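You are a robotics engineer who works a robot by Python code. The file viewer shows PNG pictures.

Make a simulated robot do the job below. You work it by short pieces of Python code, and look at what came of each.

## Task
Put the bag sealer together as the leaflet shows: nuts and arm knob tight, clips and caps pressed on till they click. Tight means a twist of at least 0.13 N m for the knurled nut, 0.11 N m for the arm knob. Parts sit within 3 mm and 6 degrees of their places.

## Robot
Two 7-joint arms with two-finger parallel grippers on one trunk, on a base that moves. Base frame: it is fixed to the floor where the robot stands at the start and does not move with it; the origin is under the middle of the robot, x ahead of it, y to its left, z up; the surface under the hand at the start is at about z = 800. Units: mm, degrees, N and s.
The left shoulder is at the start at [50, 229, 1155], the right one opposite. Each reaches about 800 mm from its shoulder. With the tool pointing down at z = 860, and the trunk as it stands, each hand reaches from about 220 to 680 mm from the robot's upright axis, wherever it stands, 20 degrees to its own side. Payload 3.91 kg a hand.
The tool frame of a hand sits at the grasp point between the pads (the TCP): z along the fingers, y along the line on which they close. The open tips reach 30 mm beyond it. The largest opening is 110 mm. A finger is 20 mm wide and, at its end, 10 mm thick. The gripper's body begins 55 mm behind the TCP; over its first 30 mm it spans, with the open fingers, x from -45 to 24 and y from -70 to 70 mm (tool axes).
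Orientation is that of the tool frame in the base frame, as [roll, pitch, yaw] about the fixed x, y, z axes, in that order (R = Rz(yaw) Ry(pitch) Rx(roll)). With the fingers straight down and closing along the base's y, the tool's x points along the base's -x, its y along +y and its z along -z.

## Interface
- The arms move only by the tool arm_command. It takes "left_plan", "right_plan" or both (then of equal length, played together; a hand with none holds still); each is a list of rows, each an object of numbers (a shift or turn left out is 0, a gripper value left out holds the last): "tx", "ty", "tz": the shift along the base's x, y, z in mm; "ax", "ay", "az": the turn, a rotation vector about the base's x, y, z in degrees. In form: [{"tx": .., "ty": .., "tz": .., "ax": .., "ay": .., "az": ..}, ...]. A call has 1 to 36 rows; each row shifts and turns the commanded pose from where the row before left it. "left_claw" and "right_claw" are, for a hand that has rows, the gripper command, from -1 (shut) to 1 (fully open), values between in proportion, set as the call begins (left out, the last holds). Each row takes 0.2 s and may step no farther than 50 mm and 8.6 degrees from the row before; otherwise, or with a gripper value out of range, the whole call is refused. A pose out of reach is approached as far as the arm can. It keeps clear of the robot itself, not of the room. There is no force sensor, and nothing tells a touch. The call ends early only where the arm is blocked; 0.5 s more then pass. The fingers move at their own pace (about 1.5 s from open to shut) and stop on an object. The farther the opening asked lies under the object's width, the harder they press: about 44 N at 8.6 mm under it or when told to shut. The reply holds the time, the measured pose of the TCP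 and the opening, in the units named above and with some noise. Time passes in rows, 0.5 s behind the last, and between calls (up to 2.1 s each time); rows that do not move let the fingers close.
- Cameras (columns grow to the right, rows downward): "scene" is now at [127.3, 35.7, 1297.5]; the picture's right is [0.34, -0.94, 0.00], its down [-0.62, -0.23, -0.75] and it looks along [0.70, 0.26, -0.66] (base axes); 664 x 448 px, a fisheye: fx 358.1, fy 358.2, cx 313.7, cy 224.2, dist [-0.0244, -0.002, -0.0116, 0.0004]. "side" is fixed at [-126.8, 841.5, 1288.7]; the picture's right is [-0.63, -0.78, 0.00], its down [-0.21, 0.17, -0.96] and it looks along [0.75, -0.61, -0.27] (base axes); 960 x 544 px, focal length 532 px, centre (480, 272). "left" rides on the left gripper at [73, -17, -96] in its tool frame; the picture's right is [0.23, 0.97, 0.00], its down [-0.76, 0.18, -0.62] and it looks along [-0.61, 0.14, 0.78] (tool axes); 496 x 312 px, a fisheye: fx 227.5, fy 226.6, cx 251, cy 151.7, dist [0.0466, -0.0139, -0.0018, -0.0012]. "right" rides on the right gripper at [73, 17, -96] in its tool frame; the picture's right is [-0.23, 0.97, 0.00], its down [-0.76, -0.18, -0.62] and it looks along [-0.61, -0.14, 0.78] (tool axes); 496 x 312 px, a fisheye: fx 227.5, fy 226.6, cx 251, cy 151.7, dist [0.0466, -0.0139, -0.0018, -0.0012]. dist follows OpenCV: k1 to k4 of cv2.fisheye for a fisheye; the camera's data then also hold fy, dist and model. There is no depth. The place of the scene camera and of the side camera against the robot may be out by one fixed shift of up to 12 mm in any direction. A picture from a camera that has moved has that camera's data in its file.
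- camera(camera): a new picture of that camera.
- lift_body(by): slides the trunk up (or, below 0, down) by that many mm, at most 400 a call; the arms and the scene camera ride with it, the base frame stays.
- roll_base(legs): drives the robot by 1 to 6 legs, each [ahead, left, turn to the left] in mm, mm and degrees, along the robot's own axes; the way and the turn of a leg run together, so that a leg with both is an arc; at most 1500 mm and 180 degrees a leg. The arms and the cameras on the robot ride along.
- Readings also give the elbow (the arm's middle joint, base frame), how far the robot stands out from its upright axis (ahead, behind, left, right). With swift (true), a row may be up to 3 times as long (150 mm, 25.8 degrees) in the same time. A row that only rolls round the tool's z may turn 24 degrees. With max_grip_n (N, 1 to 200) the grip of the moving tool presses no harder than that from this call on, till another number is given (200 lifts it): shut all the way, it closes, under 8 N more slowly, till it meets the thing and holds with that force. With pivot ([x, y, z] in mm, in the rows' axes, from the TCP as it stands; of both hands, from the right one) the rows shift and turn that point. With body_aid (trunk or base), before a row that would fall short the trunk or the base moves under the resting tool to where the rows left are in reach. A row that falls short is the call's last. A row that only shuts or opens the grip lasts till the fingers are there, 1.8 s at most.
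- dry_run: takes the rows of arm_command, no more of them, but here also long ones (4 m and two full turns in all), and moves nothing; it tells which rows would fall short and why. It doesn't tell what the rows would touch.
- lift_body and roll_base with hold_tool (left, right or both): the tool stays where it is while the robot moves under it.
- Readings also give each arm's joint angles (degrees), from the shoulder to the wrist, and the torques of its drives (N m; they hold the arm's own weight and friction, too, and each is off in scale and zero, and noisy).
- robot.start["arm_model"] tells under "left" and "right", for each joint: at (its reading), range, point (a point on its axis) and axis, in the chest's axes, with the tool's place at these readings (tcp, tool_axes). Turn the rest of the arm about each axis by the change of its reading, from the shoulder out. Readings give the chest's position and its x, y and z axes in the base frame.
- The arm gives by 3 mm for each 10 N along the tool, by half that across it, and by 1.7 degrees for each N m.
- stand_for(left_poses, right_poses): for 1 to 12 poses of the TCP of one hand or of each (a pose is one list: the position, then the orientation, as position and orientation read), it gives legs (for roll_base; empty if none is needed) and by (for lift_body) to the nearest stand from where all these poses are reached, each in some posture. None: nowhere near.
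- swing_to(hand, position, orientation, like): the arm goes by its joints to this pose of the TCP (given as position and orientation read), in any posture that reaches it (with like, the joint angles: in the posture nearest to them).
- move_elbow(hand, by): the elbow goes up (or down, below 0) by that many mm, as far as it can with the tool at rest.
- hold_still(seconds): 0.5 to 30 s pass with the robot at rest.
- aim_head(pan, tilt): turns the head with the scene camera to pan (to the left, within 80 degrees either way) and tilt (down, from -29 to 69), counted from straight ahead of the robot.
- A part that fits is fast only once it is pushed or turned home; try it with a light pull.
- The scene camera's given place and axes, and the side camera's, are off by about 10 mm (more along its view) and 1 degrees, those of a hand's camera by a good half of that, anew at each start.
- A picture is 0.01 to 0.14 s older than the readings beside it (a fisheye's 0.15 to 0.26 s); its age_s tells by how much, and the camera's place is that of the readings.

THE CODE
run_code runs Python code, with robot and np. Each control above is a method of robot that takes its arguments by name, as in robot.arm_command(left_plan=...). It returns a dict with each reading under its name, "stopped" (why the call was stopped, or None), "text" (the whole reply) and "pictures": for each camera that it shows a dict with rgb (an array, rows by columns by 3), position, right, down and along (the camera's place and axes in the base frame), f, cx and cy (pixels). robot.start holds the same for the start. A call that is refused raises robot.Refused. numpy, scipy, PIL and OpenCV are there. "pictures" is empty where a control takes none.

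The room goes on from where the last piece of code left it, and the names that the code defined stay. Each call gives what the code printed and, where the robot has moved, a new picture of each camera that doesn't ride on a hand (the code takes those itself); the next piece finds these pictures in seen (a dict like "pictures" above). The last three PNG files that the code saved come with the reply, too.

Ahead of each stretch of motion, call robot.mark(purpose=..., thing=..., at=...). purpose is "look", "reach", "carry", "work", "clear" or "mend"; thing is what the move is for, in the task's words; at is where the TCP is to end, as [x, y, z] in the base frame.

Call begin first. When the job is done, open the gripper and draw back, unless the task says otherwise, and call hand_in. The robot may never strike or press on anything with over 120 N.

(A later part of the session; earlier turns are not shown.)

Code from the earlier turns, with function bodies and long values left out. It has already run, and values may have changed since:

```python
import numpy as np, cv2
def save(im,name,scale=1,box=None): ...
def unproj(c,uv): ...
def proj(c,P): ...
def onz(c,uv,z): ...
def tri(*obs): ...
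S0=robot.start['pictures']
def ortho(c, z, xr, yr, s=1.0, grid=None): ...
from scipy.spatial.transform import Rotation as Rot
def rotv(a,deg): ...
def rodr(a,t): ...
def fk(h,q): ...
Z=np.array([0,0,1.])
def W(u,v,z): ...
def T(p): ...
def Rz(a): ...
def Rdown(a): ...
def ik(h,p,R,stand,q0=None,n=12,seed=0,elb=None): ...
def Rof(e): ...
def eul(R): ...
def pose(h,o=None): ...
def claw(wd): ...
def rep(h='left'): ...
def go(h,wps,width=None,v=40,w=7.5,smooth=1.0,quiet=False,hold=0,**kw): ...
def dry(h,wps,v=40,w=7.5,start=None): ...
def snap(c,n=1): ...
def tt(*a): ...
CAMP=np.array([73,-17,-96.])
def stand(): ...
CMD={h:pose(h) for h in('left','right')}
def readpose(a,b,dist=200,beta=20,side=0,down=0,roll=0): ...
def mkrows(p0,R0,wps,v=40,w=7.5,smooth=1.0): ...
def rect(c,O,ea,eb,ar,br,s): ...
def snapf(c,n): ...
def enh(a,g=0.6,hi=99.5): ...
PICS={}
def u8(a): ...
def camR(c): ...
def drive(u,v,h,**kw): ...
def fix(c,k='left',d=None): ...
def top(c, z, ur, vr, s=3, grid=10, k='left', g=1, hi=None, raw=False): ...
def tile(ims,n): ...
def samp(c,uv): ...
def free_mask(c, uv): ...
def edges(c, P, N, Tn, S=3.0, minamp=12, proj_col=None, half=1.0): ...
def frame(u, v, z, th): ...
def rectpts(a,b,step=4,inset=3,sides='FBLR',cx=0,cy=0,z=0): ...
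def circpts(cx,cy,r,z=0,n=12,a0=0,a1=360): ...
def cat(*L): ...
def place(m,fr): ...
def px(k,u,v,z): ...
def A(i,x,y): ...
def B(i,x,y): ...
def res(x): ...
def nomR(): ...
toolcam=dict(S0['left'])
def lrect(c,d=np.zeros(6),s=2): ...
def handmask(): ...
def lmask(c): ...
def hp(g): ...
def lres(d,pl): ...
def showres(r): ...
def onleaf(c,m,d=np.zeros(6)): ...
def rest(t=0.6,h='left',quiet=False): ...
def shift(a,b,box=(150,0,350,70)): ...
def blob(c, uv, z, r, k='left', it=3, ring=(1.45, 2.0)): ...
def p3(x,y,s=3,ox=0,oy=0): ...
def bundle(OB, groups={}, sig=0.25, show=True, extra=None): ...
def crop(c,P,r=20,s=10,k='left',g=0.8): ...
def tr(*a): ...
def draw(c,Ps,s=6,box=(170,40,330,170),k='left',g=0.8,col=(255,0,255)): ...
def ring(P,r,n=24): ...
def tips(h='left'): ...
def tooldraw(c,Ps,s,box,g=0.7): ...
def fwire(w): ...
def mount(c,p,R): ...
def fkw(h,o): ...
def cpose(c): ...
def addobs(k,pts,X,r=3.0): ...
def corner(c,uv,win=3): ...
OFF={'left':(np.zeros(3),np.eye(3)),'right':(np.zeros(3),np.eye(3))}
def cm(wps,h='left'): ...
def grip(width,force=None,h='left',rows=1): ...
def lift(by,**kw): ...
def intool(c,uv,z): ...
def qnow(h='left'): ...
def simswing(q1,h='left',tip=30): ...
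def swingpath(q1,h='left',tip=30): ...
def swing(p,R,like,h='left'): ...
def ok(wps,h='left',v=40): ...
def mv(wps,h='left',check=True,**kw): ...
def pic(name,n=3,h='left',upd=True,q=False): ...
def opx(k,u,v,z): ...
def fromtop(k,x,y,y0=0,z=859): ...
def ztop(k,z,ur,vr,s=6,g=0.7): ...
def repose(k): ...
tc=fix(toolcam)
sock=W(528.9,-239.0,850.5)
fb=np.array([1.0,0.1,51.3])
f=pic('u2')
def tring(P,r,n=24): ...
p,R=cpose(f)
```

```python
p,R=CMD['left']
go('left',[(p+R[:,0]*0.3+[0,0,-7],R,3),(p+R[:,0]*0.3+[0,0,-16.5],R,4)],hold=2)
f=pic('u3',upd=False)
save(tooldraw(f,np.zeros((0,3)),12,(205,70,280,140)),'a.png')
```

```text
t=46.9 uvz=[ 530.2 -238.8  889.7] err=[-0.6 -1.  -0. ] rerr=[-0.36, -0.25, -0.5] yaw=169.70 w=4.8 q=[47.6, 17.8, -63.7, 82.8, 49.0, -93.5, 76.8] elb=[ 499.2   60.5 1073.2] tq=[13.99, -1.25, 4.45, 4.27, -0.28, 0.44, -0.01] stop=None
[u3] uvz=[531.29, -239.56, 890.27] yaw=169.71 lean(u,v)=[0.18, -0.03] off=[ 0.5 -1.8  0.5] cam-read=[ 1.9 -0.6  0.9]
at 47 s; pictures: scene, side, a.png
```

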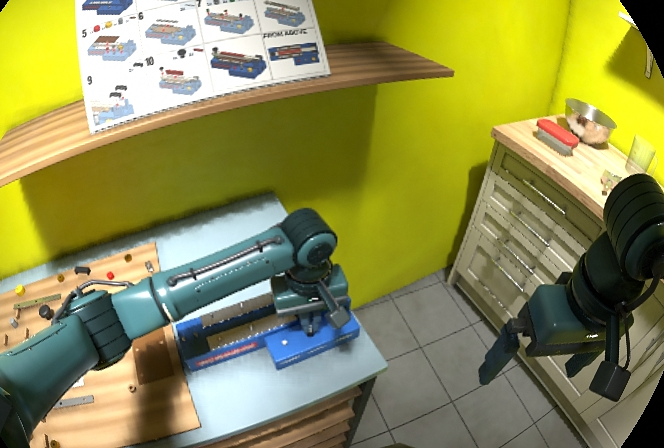

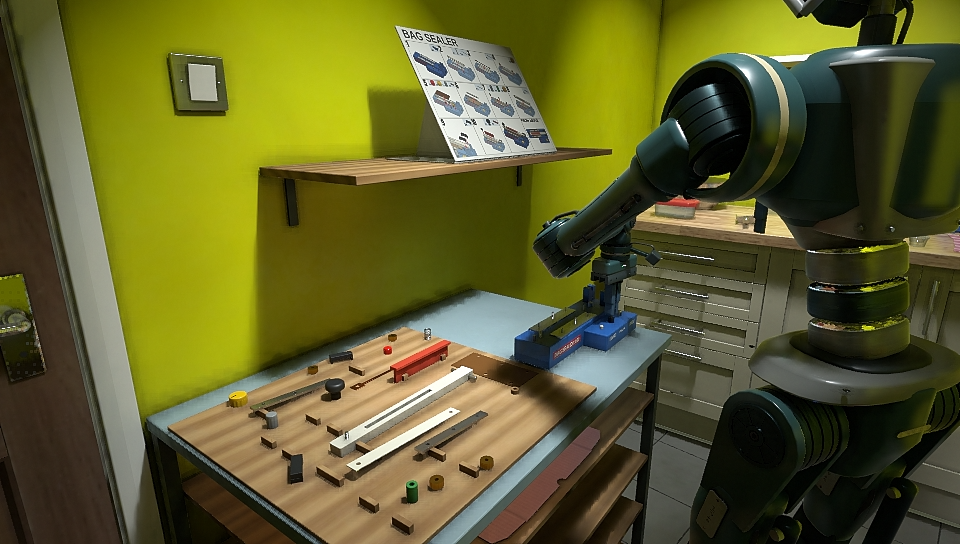

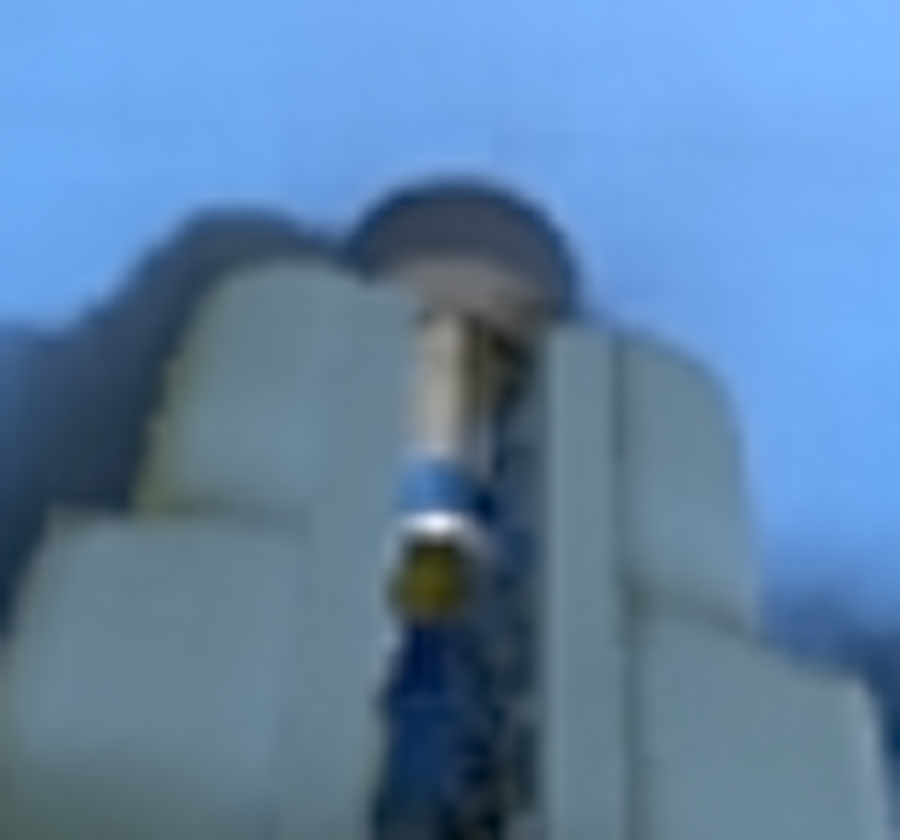

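```python
robot.mark(purpose="work",thing="fuse, pressed home",at=W(530,-239,888).tolist())
p,R=CMD['left']
go('left',[(p+[0,0,-3],R,3)],hold=2)
f=pic('u4',upd=False)
print(shift(PICS['u3'],f,(130,30,330,80)))
save(tooldraw(f,np.zeros((0,3)),12,(205,70,280,140)),'a.png')
```

```text
t=47.6 uvz=[ 530.6 -238.7  889.2] err=[-0.1 -0.9  2.5] rerr=[-0.48, -0.33, -0.5] yaw=169.70 w=4.8 q=[47.5, 17.8, -63.7, 82.7, 48.8, -93.2, 76.7] elb=[ 501.3   61.7 1074.5] tq=[12.35, -1.02, 3.66, 3.53, -0.23, 0.4, 0.0] stop=None
[u4] uvz=[531.12, -239.78, 889.57] yaw=169.76 lean(u,v)=[0.2, -0.21] off=[ 0.3 -2.   2.8] cam-read=[ 0.6 -1.2  0.5]
[0.10999999940395355, 0.36000001430511475]
at 48 s; pictures: scene, side, a.png
```

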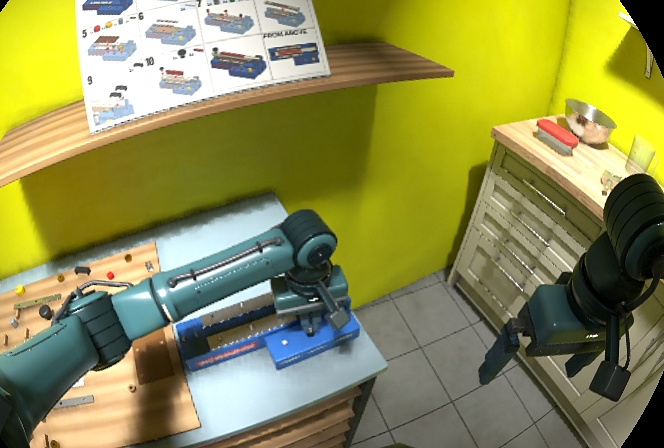

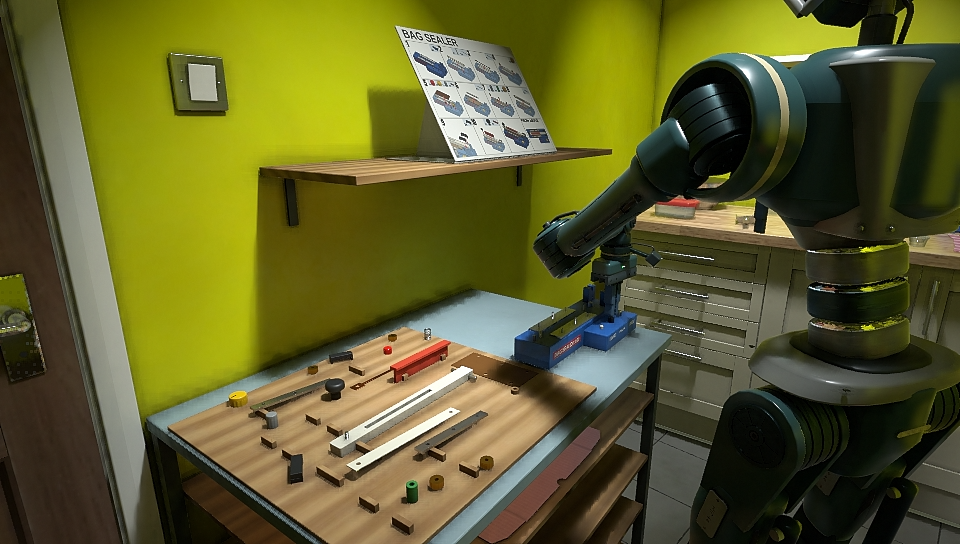

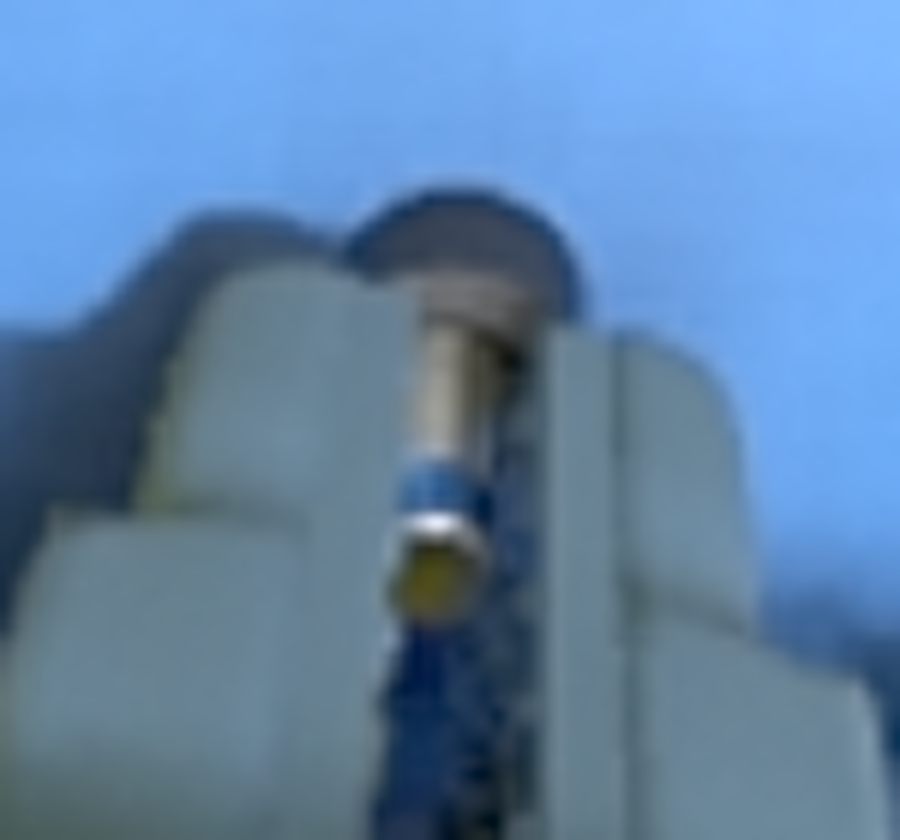

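```python
robot.mark(purpose="clear",thing="fuse",at=W(531,-239,935).tolist())
p,R=CMD['left']
go('left',[(p+[0,0,2.5],R)],width=22,hold=2)
robot.mark(purpose="reach",thing="white strip",at=W(606,380,845).tolist())
OFF['left']=(W(0,-1,0),np.eye(3))
mv([(p+[0,0,45],R,20),(W(560,-120,955),Rdown(155)),(W(606,380,945),Rdown(90))],width=36,hold=3,v=45)
f=pic('s1');save(u8(f['rgb']),'a.png',3,(0,0,496,220))
```

```text
t=48.3 uvz=[ 530.  -238.7  890.3] err=[-0.8 -1.   1.1] rerr=[-0.47, -0.33, -0.4] yaw=169.80 w=21.9 q=[47.5, 17.9, -63.6, 83.0, 48.8, -93.4, 76.8] elb=[ 501.3   61.7 1074.5] tq=[13.12, -0.54, 4.12, 4.31, 0.04, 0.01, 0.0] stop=None
t=52.6 uvz=[609.2 377.1 944.3] err=[ 3.2 -3.9 -0.7] rerr=[-0.3, 0.1, -0.0] yaw=90.00 w=35.9 q=[30.1, 109.5, -79.6, 92.4, 112.6, -43.7, -82.1] elb=[ 395.   392.  1346.2] tq=[1.49, 16.91, 4.1, -1.43, -0.13, 0.05, 0.06] stop=None
[s1] uvz=[609.57, 376.27, 944.08] yaw=90.01 lean(u,v)=[-0.15, -0.54] off=[ 3.6 -4.7 -0.9] cam-read=[ 0.5 -0.7 -0.6]
at 53 s; pictures: scene, side, a.png
```

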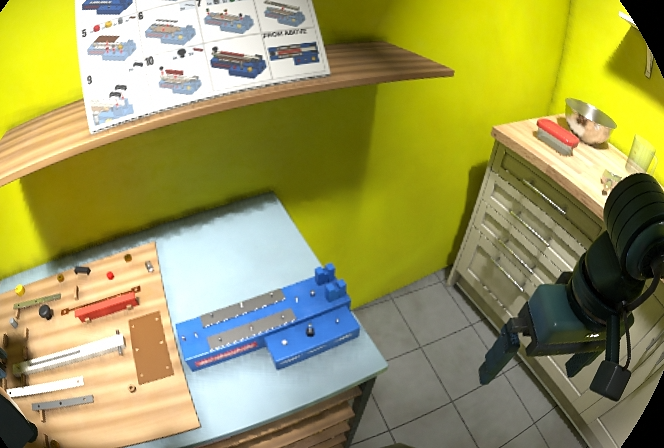

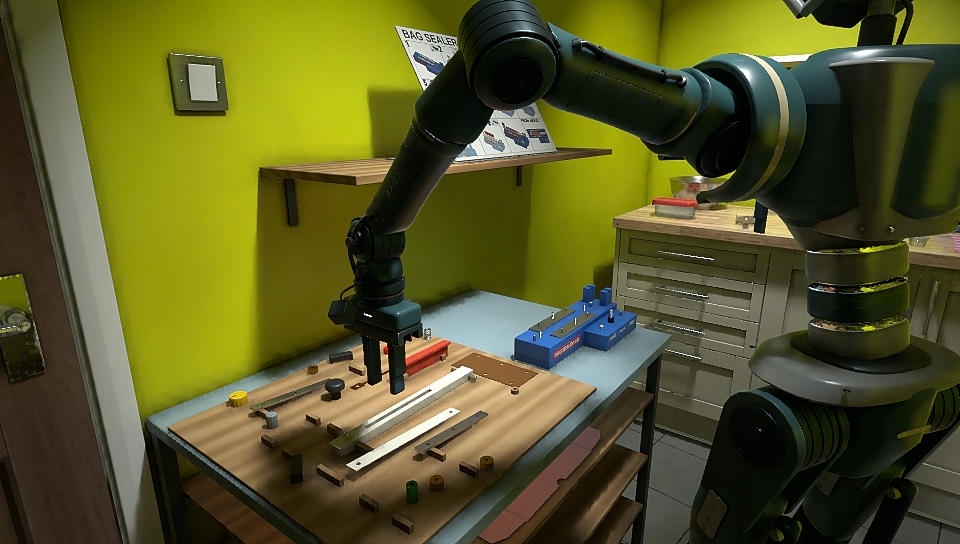

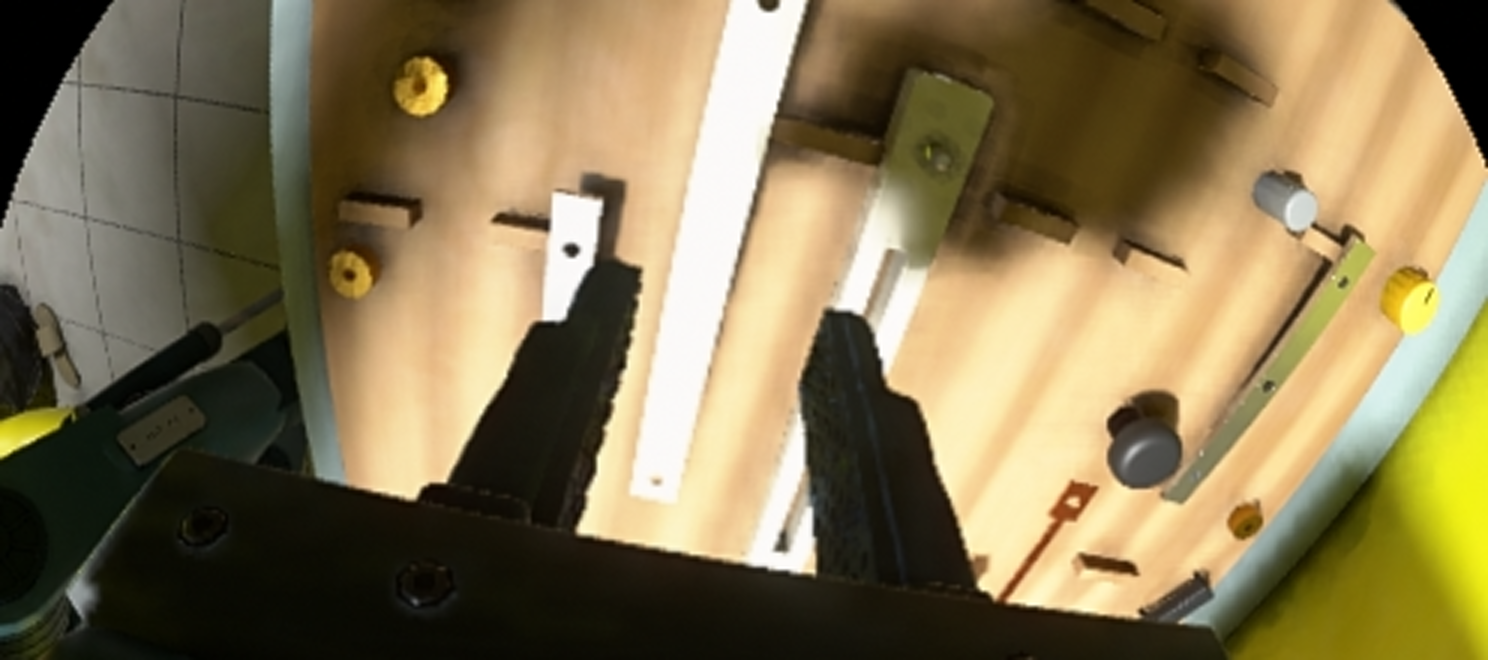

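```python
def tiltrect(k,P0,P1,ar,br,s,g=1.0,hi=99.9,cam='left'):
    # plane through P0,P1 (level across); a runs from P0 toward P1, b to its left-hand side
    ea=(P1-P0)/np.linalg.norm(P1-P0);eb=np.cross(Z,ea);eb/=np.linalg.norm(eb)
    im=np.ascontiguousarray(enh(rect(fix(PICS[k],cam),P0,ea,eb,ar,br,s),g,hi))
    for a in np.arange(np.ceil(ar[0]/10)*10,ar[1],10):
        q=int(round((a-ar[0])*s));cv2.line(im,(q,0),(q,6),(255,0,255),1)
        if a%20==0: cv2.putText(im,str(int(a)),(q-8,17),0,0.38,(255,0,255),1)
        cv2.circle(im,(q,int(round(br[1]*s))),1,(255,0,255),-1)
    cv2.putText(im,k,(2,im.shape[0]-4),0,0.5,(255,0,0),1);return im
s2=tr(('s1',p3(769,2)),('f2',p3(1386,473)),('f3',p3(1429,530)),('f4',p3(1448,558)))
s1=tr(('s1',p3(657,481)),('f2',p3(1057,392)),('f3',p3(1097,462)),('f4',p3(1112,500)),('f1',p3(1071,10)))
print(np.linalg.norm(s1-s2))
save(tile([tiltrect(k,s2,s1,(-30,220),(-25,25),5.5) for k in('s1','f2','f3','f4','f6')],1),'a.png')
```

```text
[604.1 437.7 824.7] [0.6, 0.6, 0.3, 1.3]
[604.6 239.2 810.7] [0.8, 0.4, 0.3, 1.2, 0.4]
198.9461598412568
at 53 s; pictures: a.png
```

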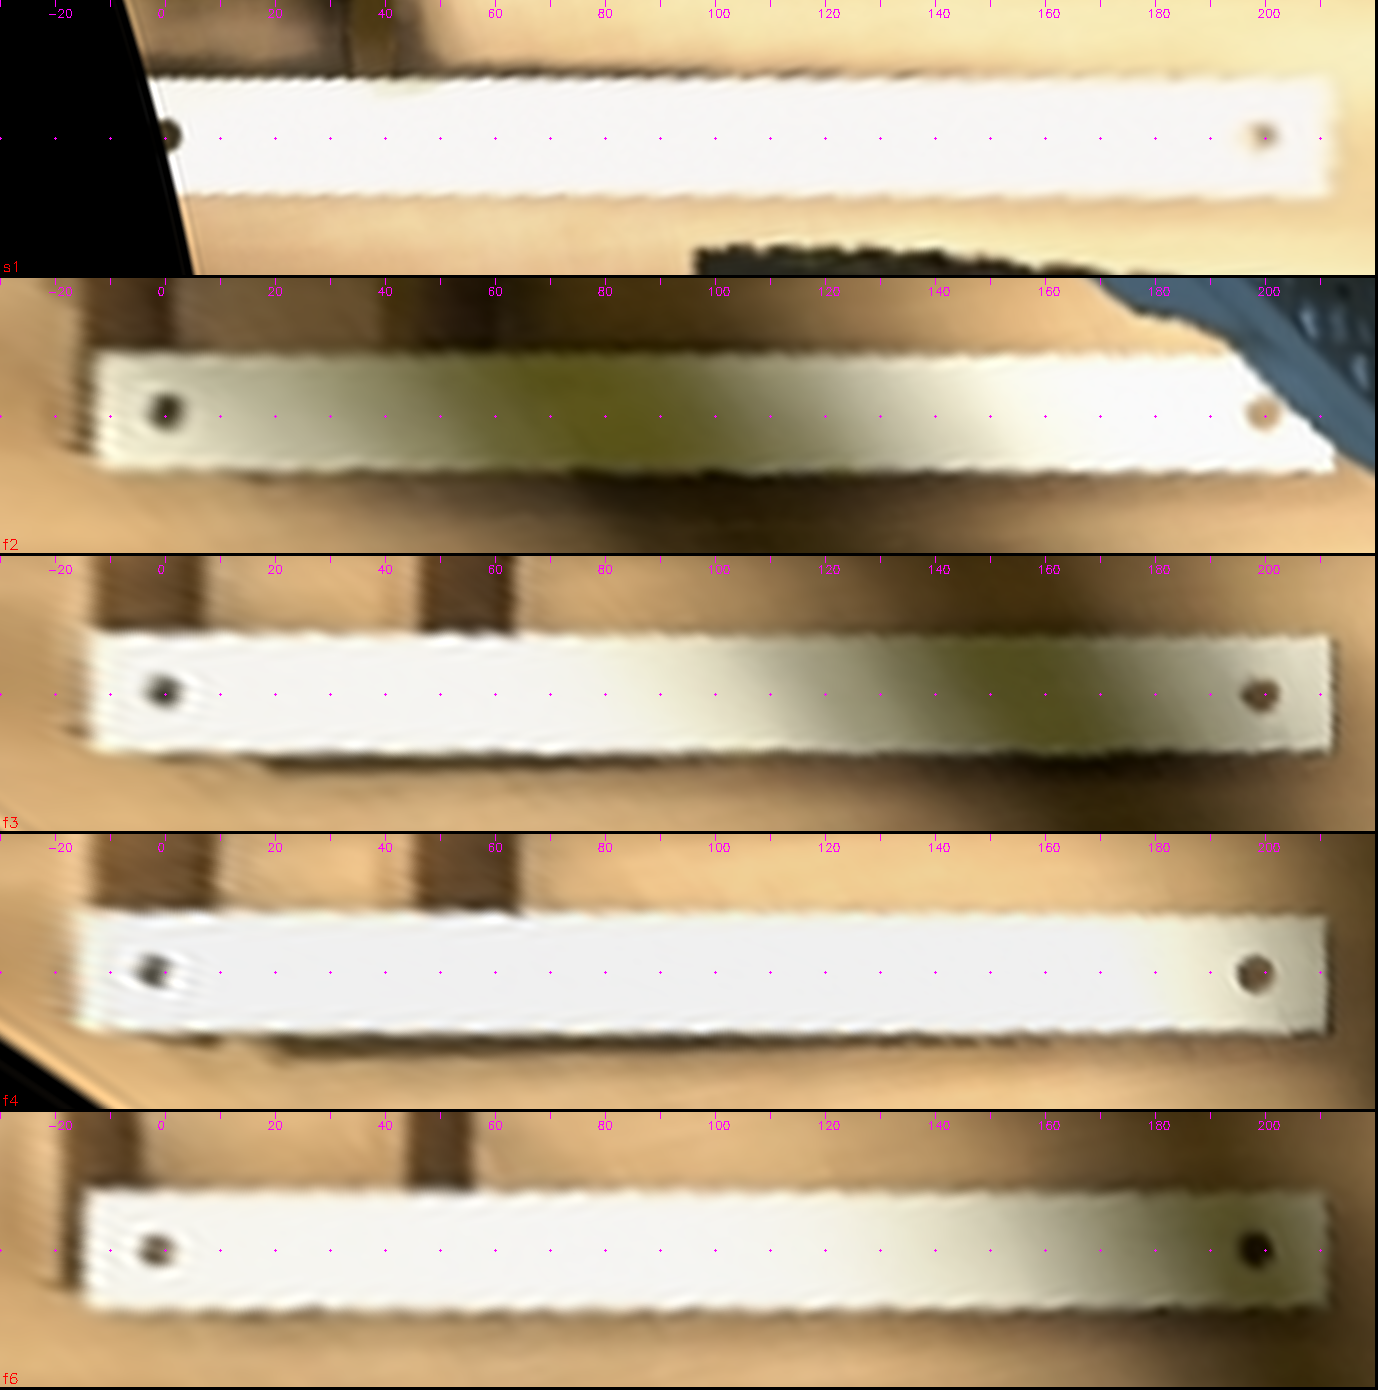

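```python
def Rline(Pa,Pb):
    # tool x from Pb toward Pa, fingers closing level across
    x=(Pa-Pb)/np.linalg.norm(Pa-Pb);y=np.cross(-Z,x);y/=np.linalg.norm(y);return np.c_[x,y,np.cross(x,y)]
s2=W(604.6,437.5,824.6);s1=W(604.9,239.2,810.3)
Rg=Rline(s2,s1);hl=np.array([57,0,25.5]);pg=s2-Rg@hl;print(T(pg))
mv([(pg+[0,0,14],Rg,25)],width=33,hold=3)
f=pic('s2')
def tooltop(c,z,xr,yr,s,g=1.0,hi=99.9,grid=10):
    # plane z=const of the tool frame; picture left = +x, picture up = +y
    c2=fix(toolcam);c2['rgb']=c['rgb']
    im=np.ascontiguousarray(enh(rect(c2,np.array([0,0,z]),np.array([-1.,0,0]),np.array([0,1.,0]),(-xr[1],-xr[0]),yr,s),g,hi))
    for x in np.arange(np.ceil(xr[0]/grid)*grid,xr[1],grid):
        q=int(round((xr[1]-x)*s));cv2.line(im,(q,0),(q,6),(255,0,255),1);cv2.putText(im,str(int(x)),(q-8,17),0,0.38,(255,0,255),1)
        for y in np.arange(np.ceil(yr[0]/grid)*grid,yr[1],grid): cv2.circle(im,(q,int(round((yr[1]-y)*s))),1,(255,0,255),-1)
    for y in np.arange(np.ceil(yr[0]/grid)*grid,yr[1],grid): cv2.putText(im,str(int(y)),(2,int(round((yr[1]-y)*s))+4),0,0.38,(255,0,255),1)
    return im
save(tooltop(f,39.5,(-70,75),(-35,35),9),'a.png')
```

```text
[604.7 378.8 845.9]
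t=54.3 uvz=[603.3 380.8 861.5] err=[ 2.1 -2.8  0.6] rerr=[-0.37, 0.05, -0.28] yaw=89.80 w=32.7 q=[24.7, 98.3, -82.3, 86.4, 101.8, -35.4, -72.7] elb=[ 429.4  385.4 1292.9] tq=[2.64, 18.11, 3.08, -1.41, -0.12, -0.1, 0.02] stop=None
[s2] uvz=[603.02, 380.42, 861.47] yaw=89.76 lean(u,v)=[-0.0, 4.25] off=[ 1.9 -3.1  0.6] cam-read=[-0.8  0.3 -0.3]
at 54 s; pictures: scene, side, a.png
```

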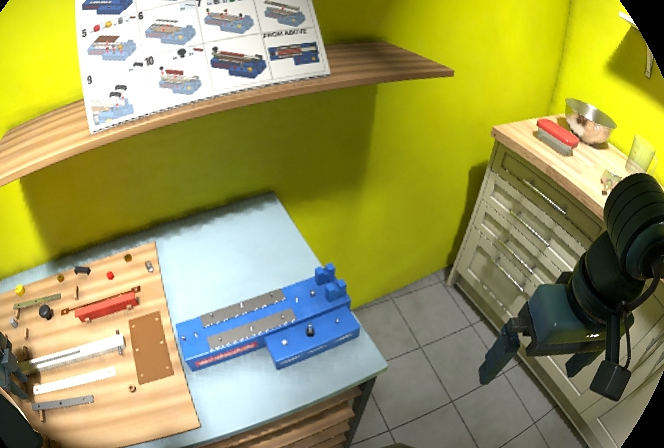

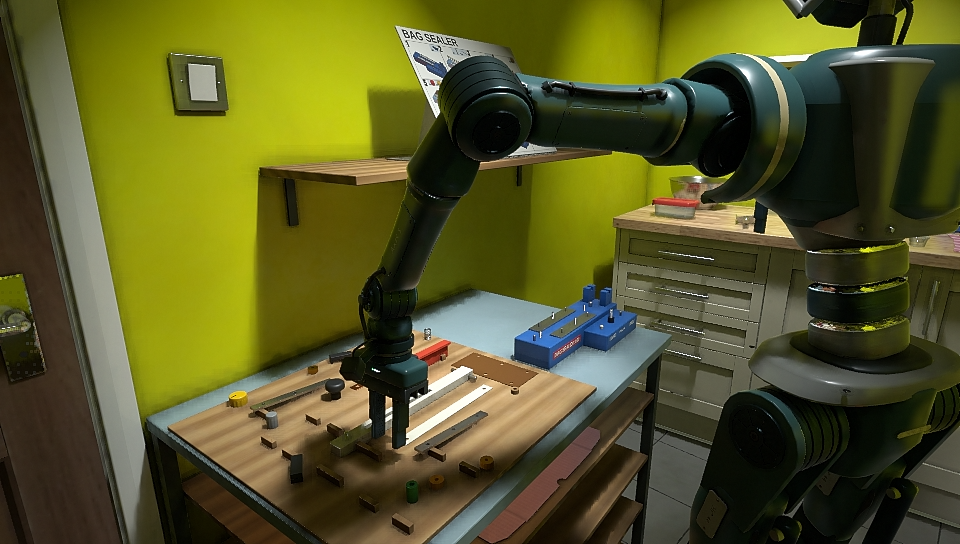

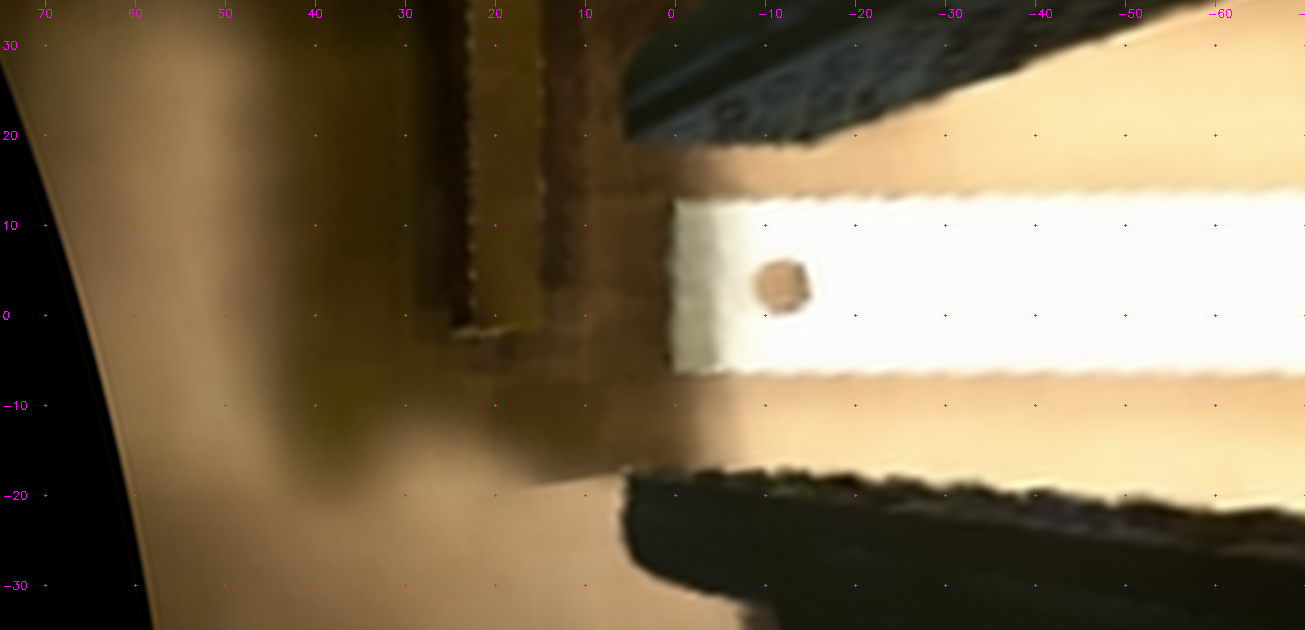

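```python
sdn=snap('side',2)
save(tile([cv2.resize(x['rgb'][340:530,220:540],None,fx=2.4,fy=2.4,interpolation=cv2.INTER_CUBIC) for x in(S0['side'],sdn)],2),'a.png')
save(u8(PICS['s2']['rgb']),'b.png',3,(0,0,496,220))
save(tile([ztop(k,808,(540,700),(150,460),2.5,1) for k in('s1','s2')],2),'c.png')
```

```text
at 54 s; pictures: a.png, b.png, c.png
```

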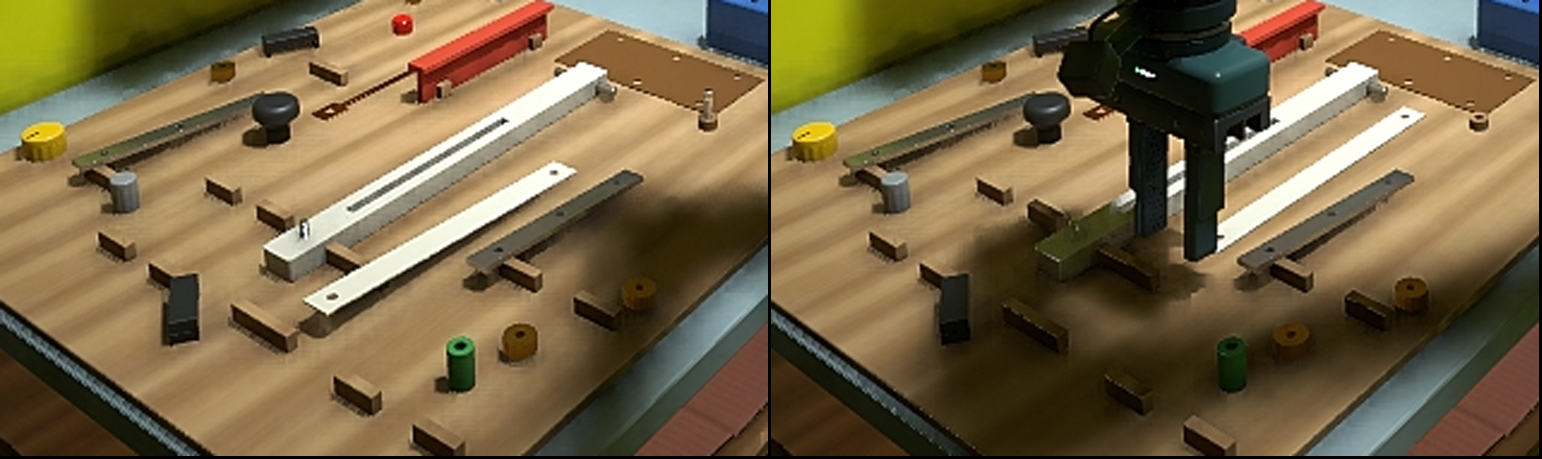

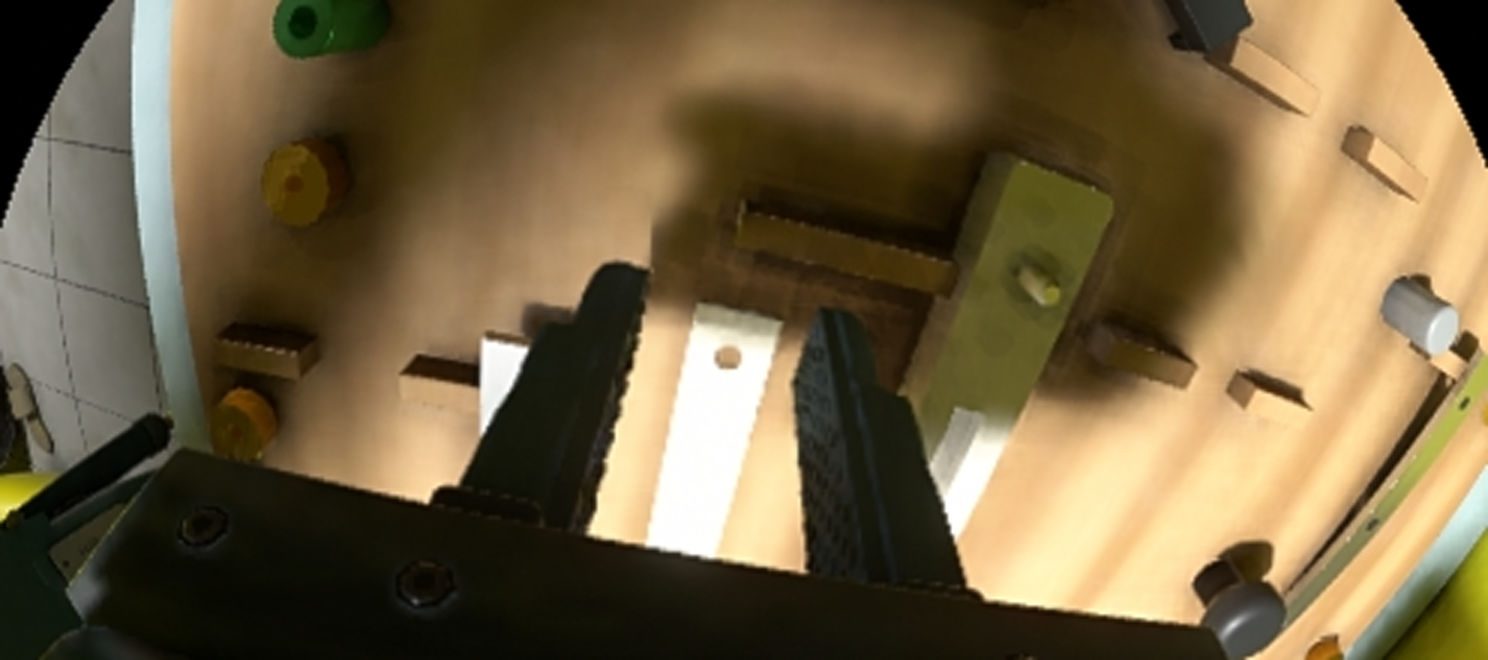

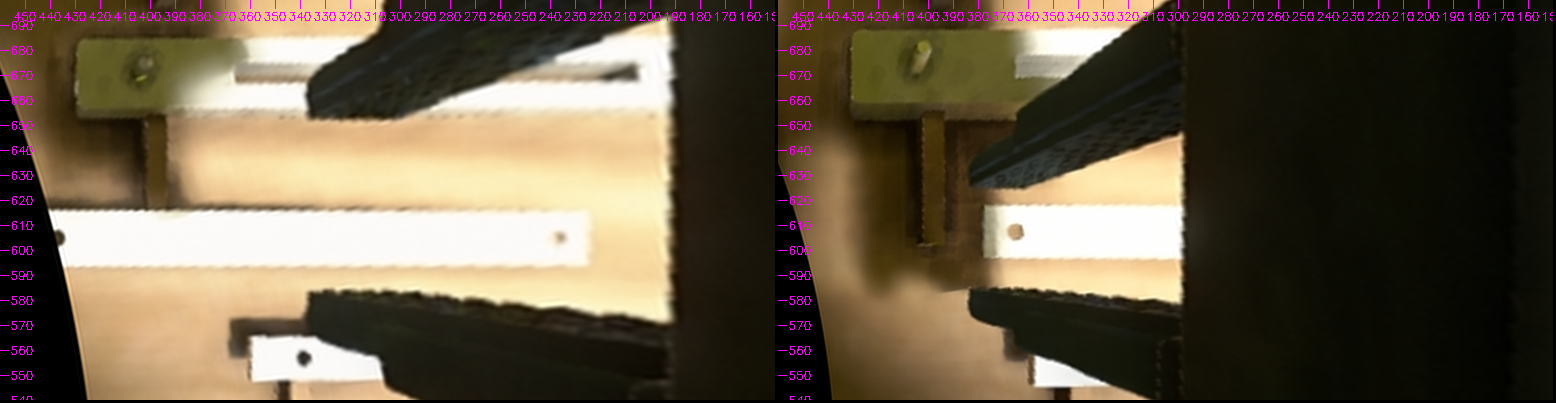

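```python
m=blob(PICS['s2'],p3(728,357),808,3.1);h=onz(fix(PICS['s2']),m,808)[0];print(T(h))
robot.mark(purpose="reach",thing="white strip",at=(h+W(0,-57,28)).tolist())
mv([(h+W(0,-40,48),Rdown(90),25),(h+W(0,-57,38),Rdown(90),15)],hold=3)
f=pic('s3')
save(tooltop(f,38,(-70,75),(-35,35),9),'a.png')
```

```text
[607.4 364.9 808. ]
t=56.0 uvz=[606.7 311.3 846.3] err=[1.3 0.2 0.9] rerr=[-0.21, -0.03, -0.31] yaw=90.00 w=32.7 q=[25.4, 94.2, -78.6, 91.4, 94.0, -36.8, -61.2] elb=[ 438.2  380.6 1276.2] tq=[3.5, 16.4, 3.56, -0.49, -0.07, 0.01, 0.01] stop=None
[s3] uvz=[606.78, 309.33, 846.54] yaw=89.97 lean(u,v)=[0.19, 0.14] off=[ 1.3 -1.7  1.2] cam-read=[-0.2 -2.9  0.3]
at 56 s; pictures: scene, side, a.png
```

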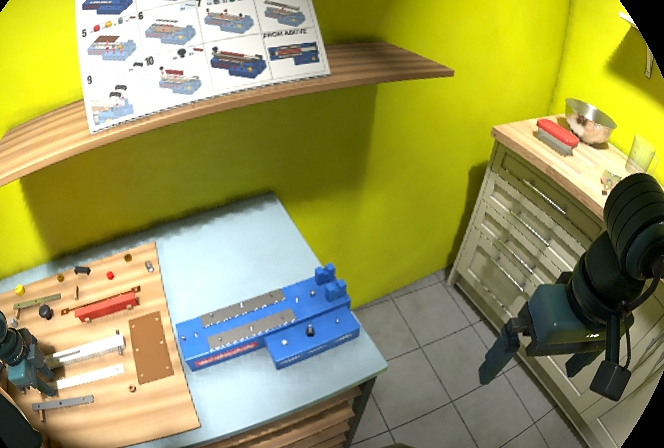

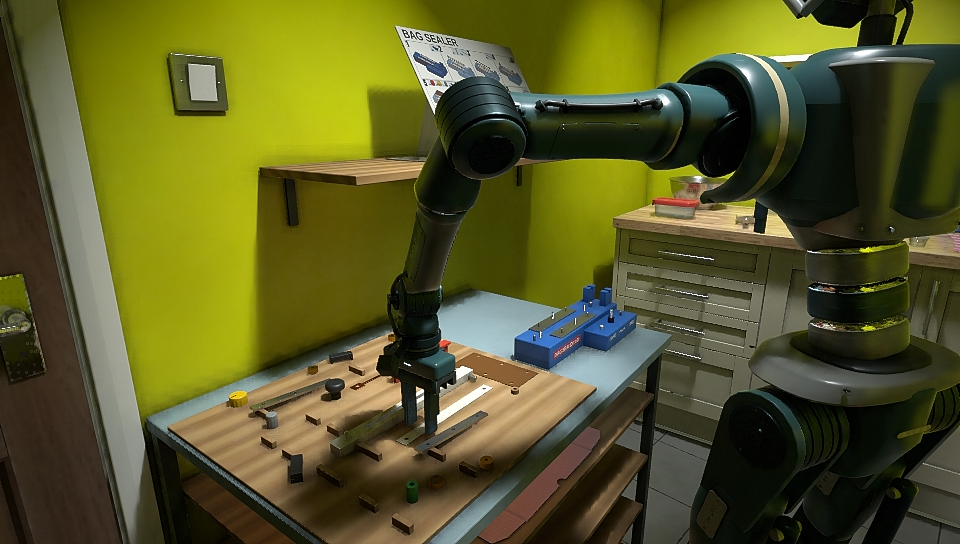

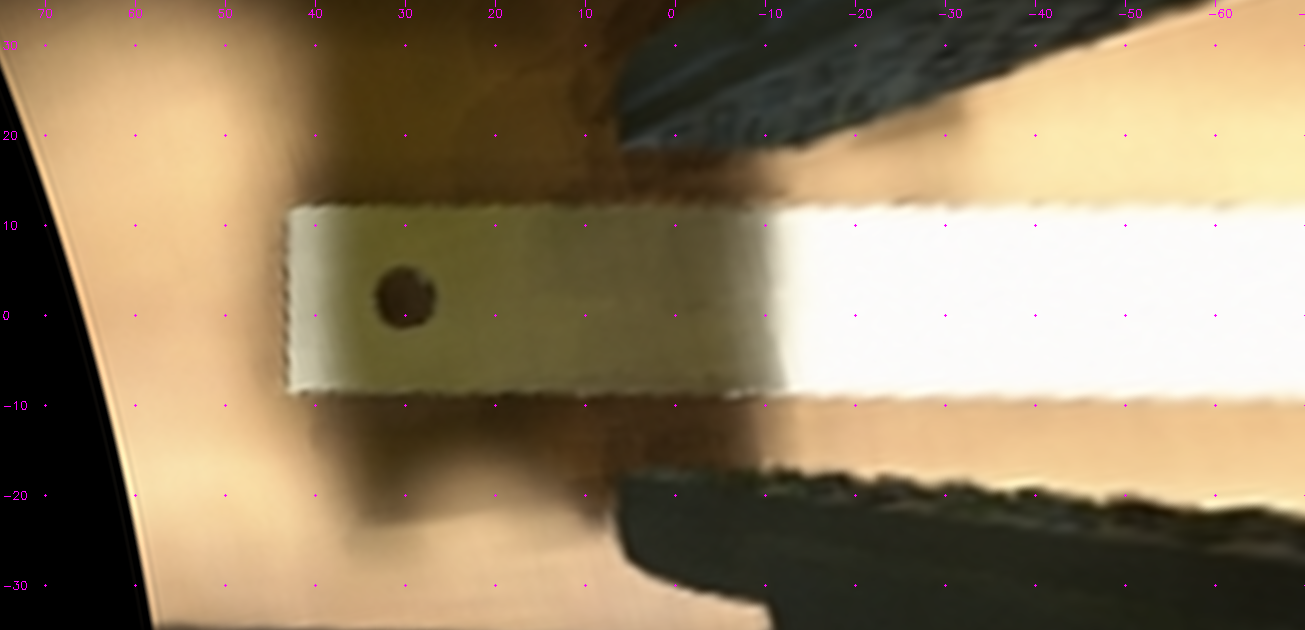

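```python
def rel(dx=0,dy=0,dz=0,rz=0,rx=0,ry=0,v=8,h='left',base=None):
    p,R=base or CMD[h]
    return (p+R@np.array([dx,dy,dz],float),R@Rot.from_rotvec(np.radians([rx,ry,rz])).as_matrix(),v)
wps=[rel(-25,1.5,5,0.25,v=12),rel(-25.5,1.5,11.5,0.25,v=4)]
ok(wps);go('left',wps,width=29,hold=3)
f=pic('s4',upd=False)
save(tooltop(f,28,(-70,75),(-35,35),9),'a.png')
```

```text
t=57.7 uvz=[608.3 284.4 839.3] err=[ 1.2 -1.3  5.6] rerr=[-0.31, 0.07, -0.06] yaw=90.00 w=28.8 q=[25.8, 91.4, -77.1, 92.5, 88.7, -38.8, -55.0] elb=[ 441.   375.9 1261.3] tq=[1.83, 11.07, 1.87, 0.03, 0.06, 0.19, -0.01] stop=None
[s4] uvz=[608.79, 283.65, 838.82] yaw=90.11 lean(u,v)=[0.18, 0.09] off=[ 1.7 -2.   5.1] cam-read=[ 0.7 -0.4 -1.2]
at 58 s; pictures: scene, side, a.png
```

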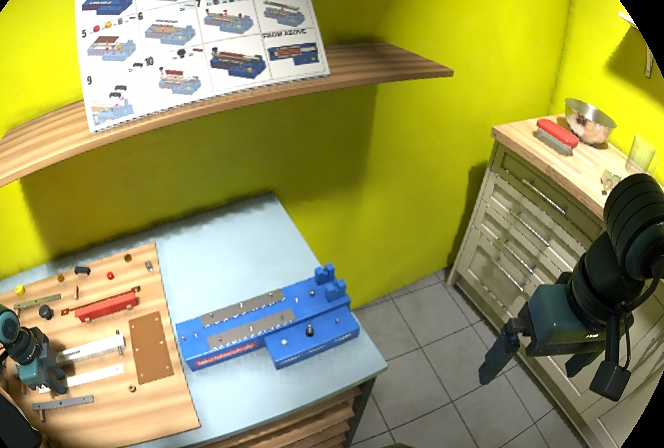

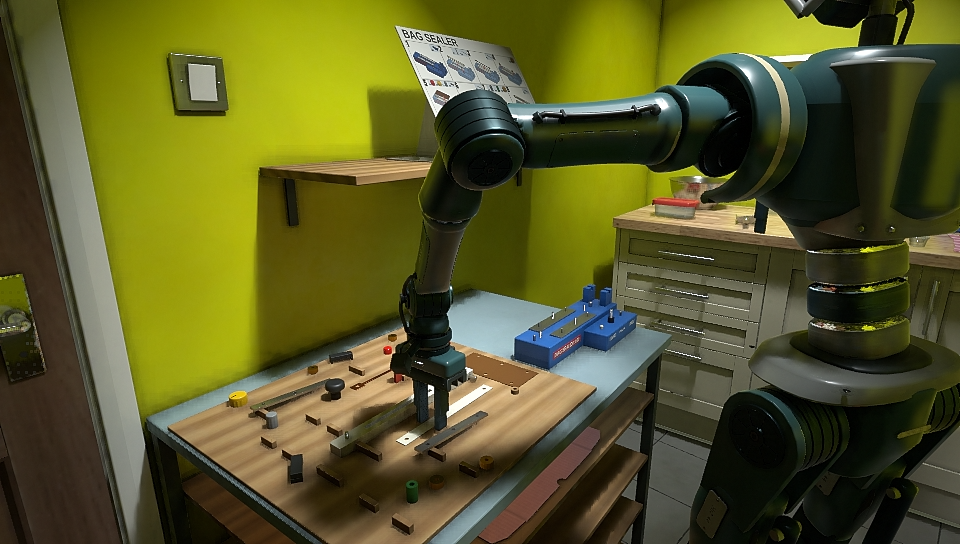

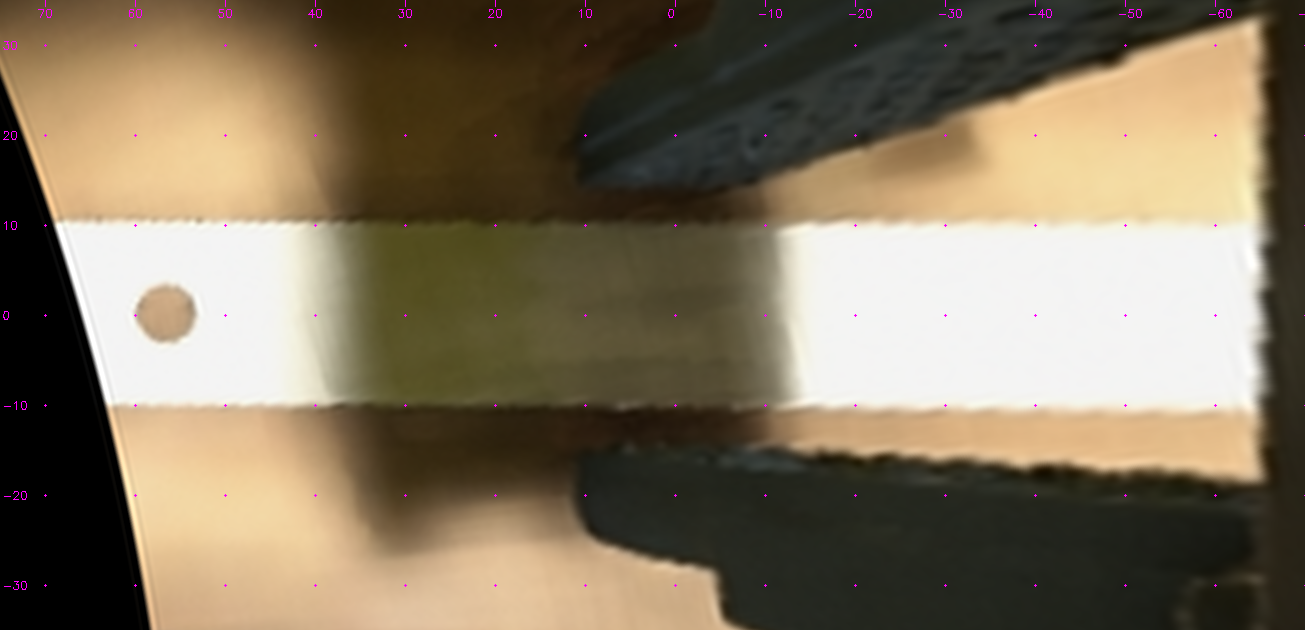

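```python
go('left',[rel(dz=-4.0)],quiet=False)
grip(0,18)
robot.mark(purpose="carry",thing="white strip",at=W(600,-102,884).tolist())
go('left',[rel(dz=-10,v=5),rel(dz=-40,v=15)],hold=2)
f=pic('s5')
save(tooltop(f,29,(-70,75),(-35,35),9),'a.png')
```

```text
t=58.2 uvz=[608.2 284.4 839.3] err=[ 1.1 -1.2  1.6] rerr=[-0.31, 0.07, -0.06] yaw=90.00 w=28.7 q=[25.8, 91.6, -77.1, 92.9, 88.4, -38.7, -54.7] elb=[ 441.   375.9 1261.3] tq=[2.75, 14.6, 2.66, 0.39, -0.04, -0.08, 0.01] stop=None
t=59.2 uvz=[608.1 285.5 837.9] err=[ 0.9 -0.1  0.2] rerr=[-0.21, 0.17, -0.06] yaw=90.00 w=20.2 q=[25.8, 91.6, -77.1, 92.7, 88.8, -38.8, -55.1] elb=[ 441.   375.9 1261.3] tq=[3.43, 15.83, 3.38, 0.12, -0.13, 0.15, 0.05] stop=None
t=60.7 uvz=[606.3 284.8 877.7] err=[-0.7 -0.5 -0. ] rerr=[-0.21, 0.17, -0.06] yaw=90.00 w=20.2 q=[27.0, 97.4, -75.0, 98.2, 90.5, -41.9, -55.3] elb=[ 430.3  381.7 1289.4] tq=[3.65, 14.97, 3.75, -0.57, 0.04, 0.04, -0.08] stop=None
[s5] uvz=[607.04, 283.94, 877.36] yaw=90.06 lean(u,v)=[0.01, 0.06] off=[ 0.  -1.4 -0.3] cam-read=[ 1.1 -0.8 -0.9]
at 61 s; pictures: scene, side, a.png
```

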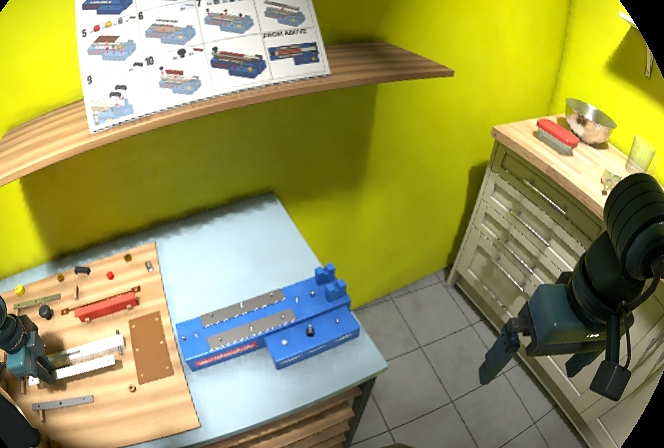

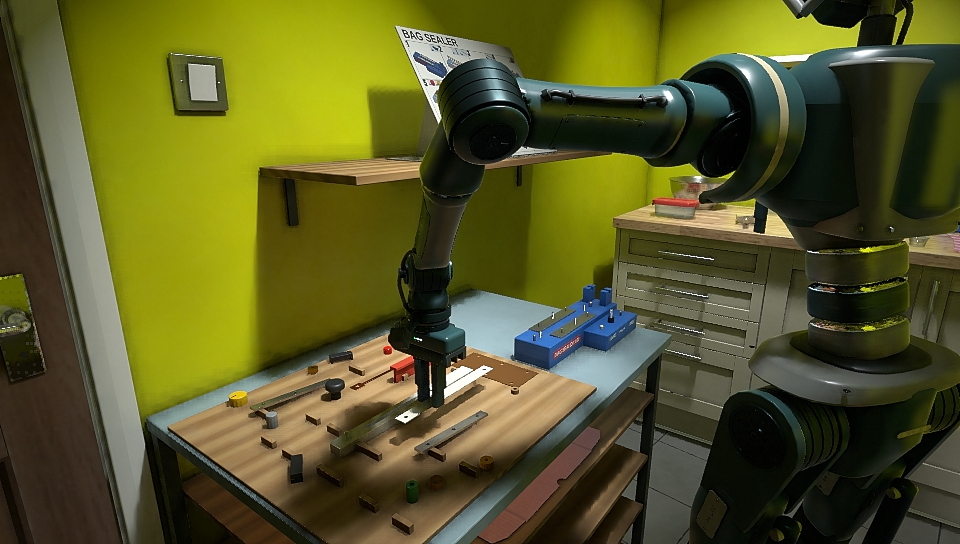

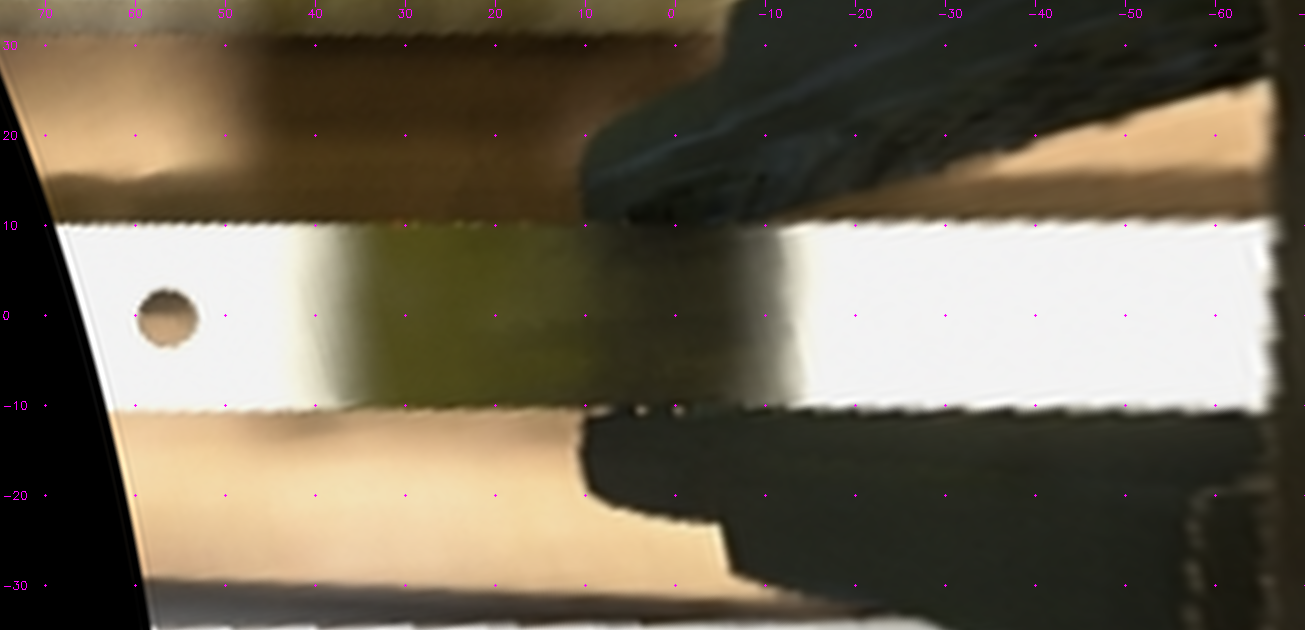

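```python
hl=np.array([56.4,-0.3,29])
R=Rdown(90);pT=W(600,-45,875)-R@hl
wps=[(W(604,200,925),R),(pT+[0,0,22],R),(pT,R,15),(pT+[0,0,-22],R,15)]
dry('left',cm(wps))
```

```text
every row is in reach
at 61 s; pictures: scene, side
```

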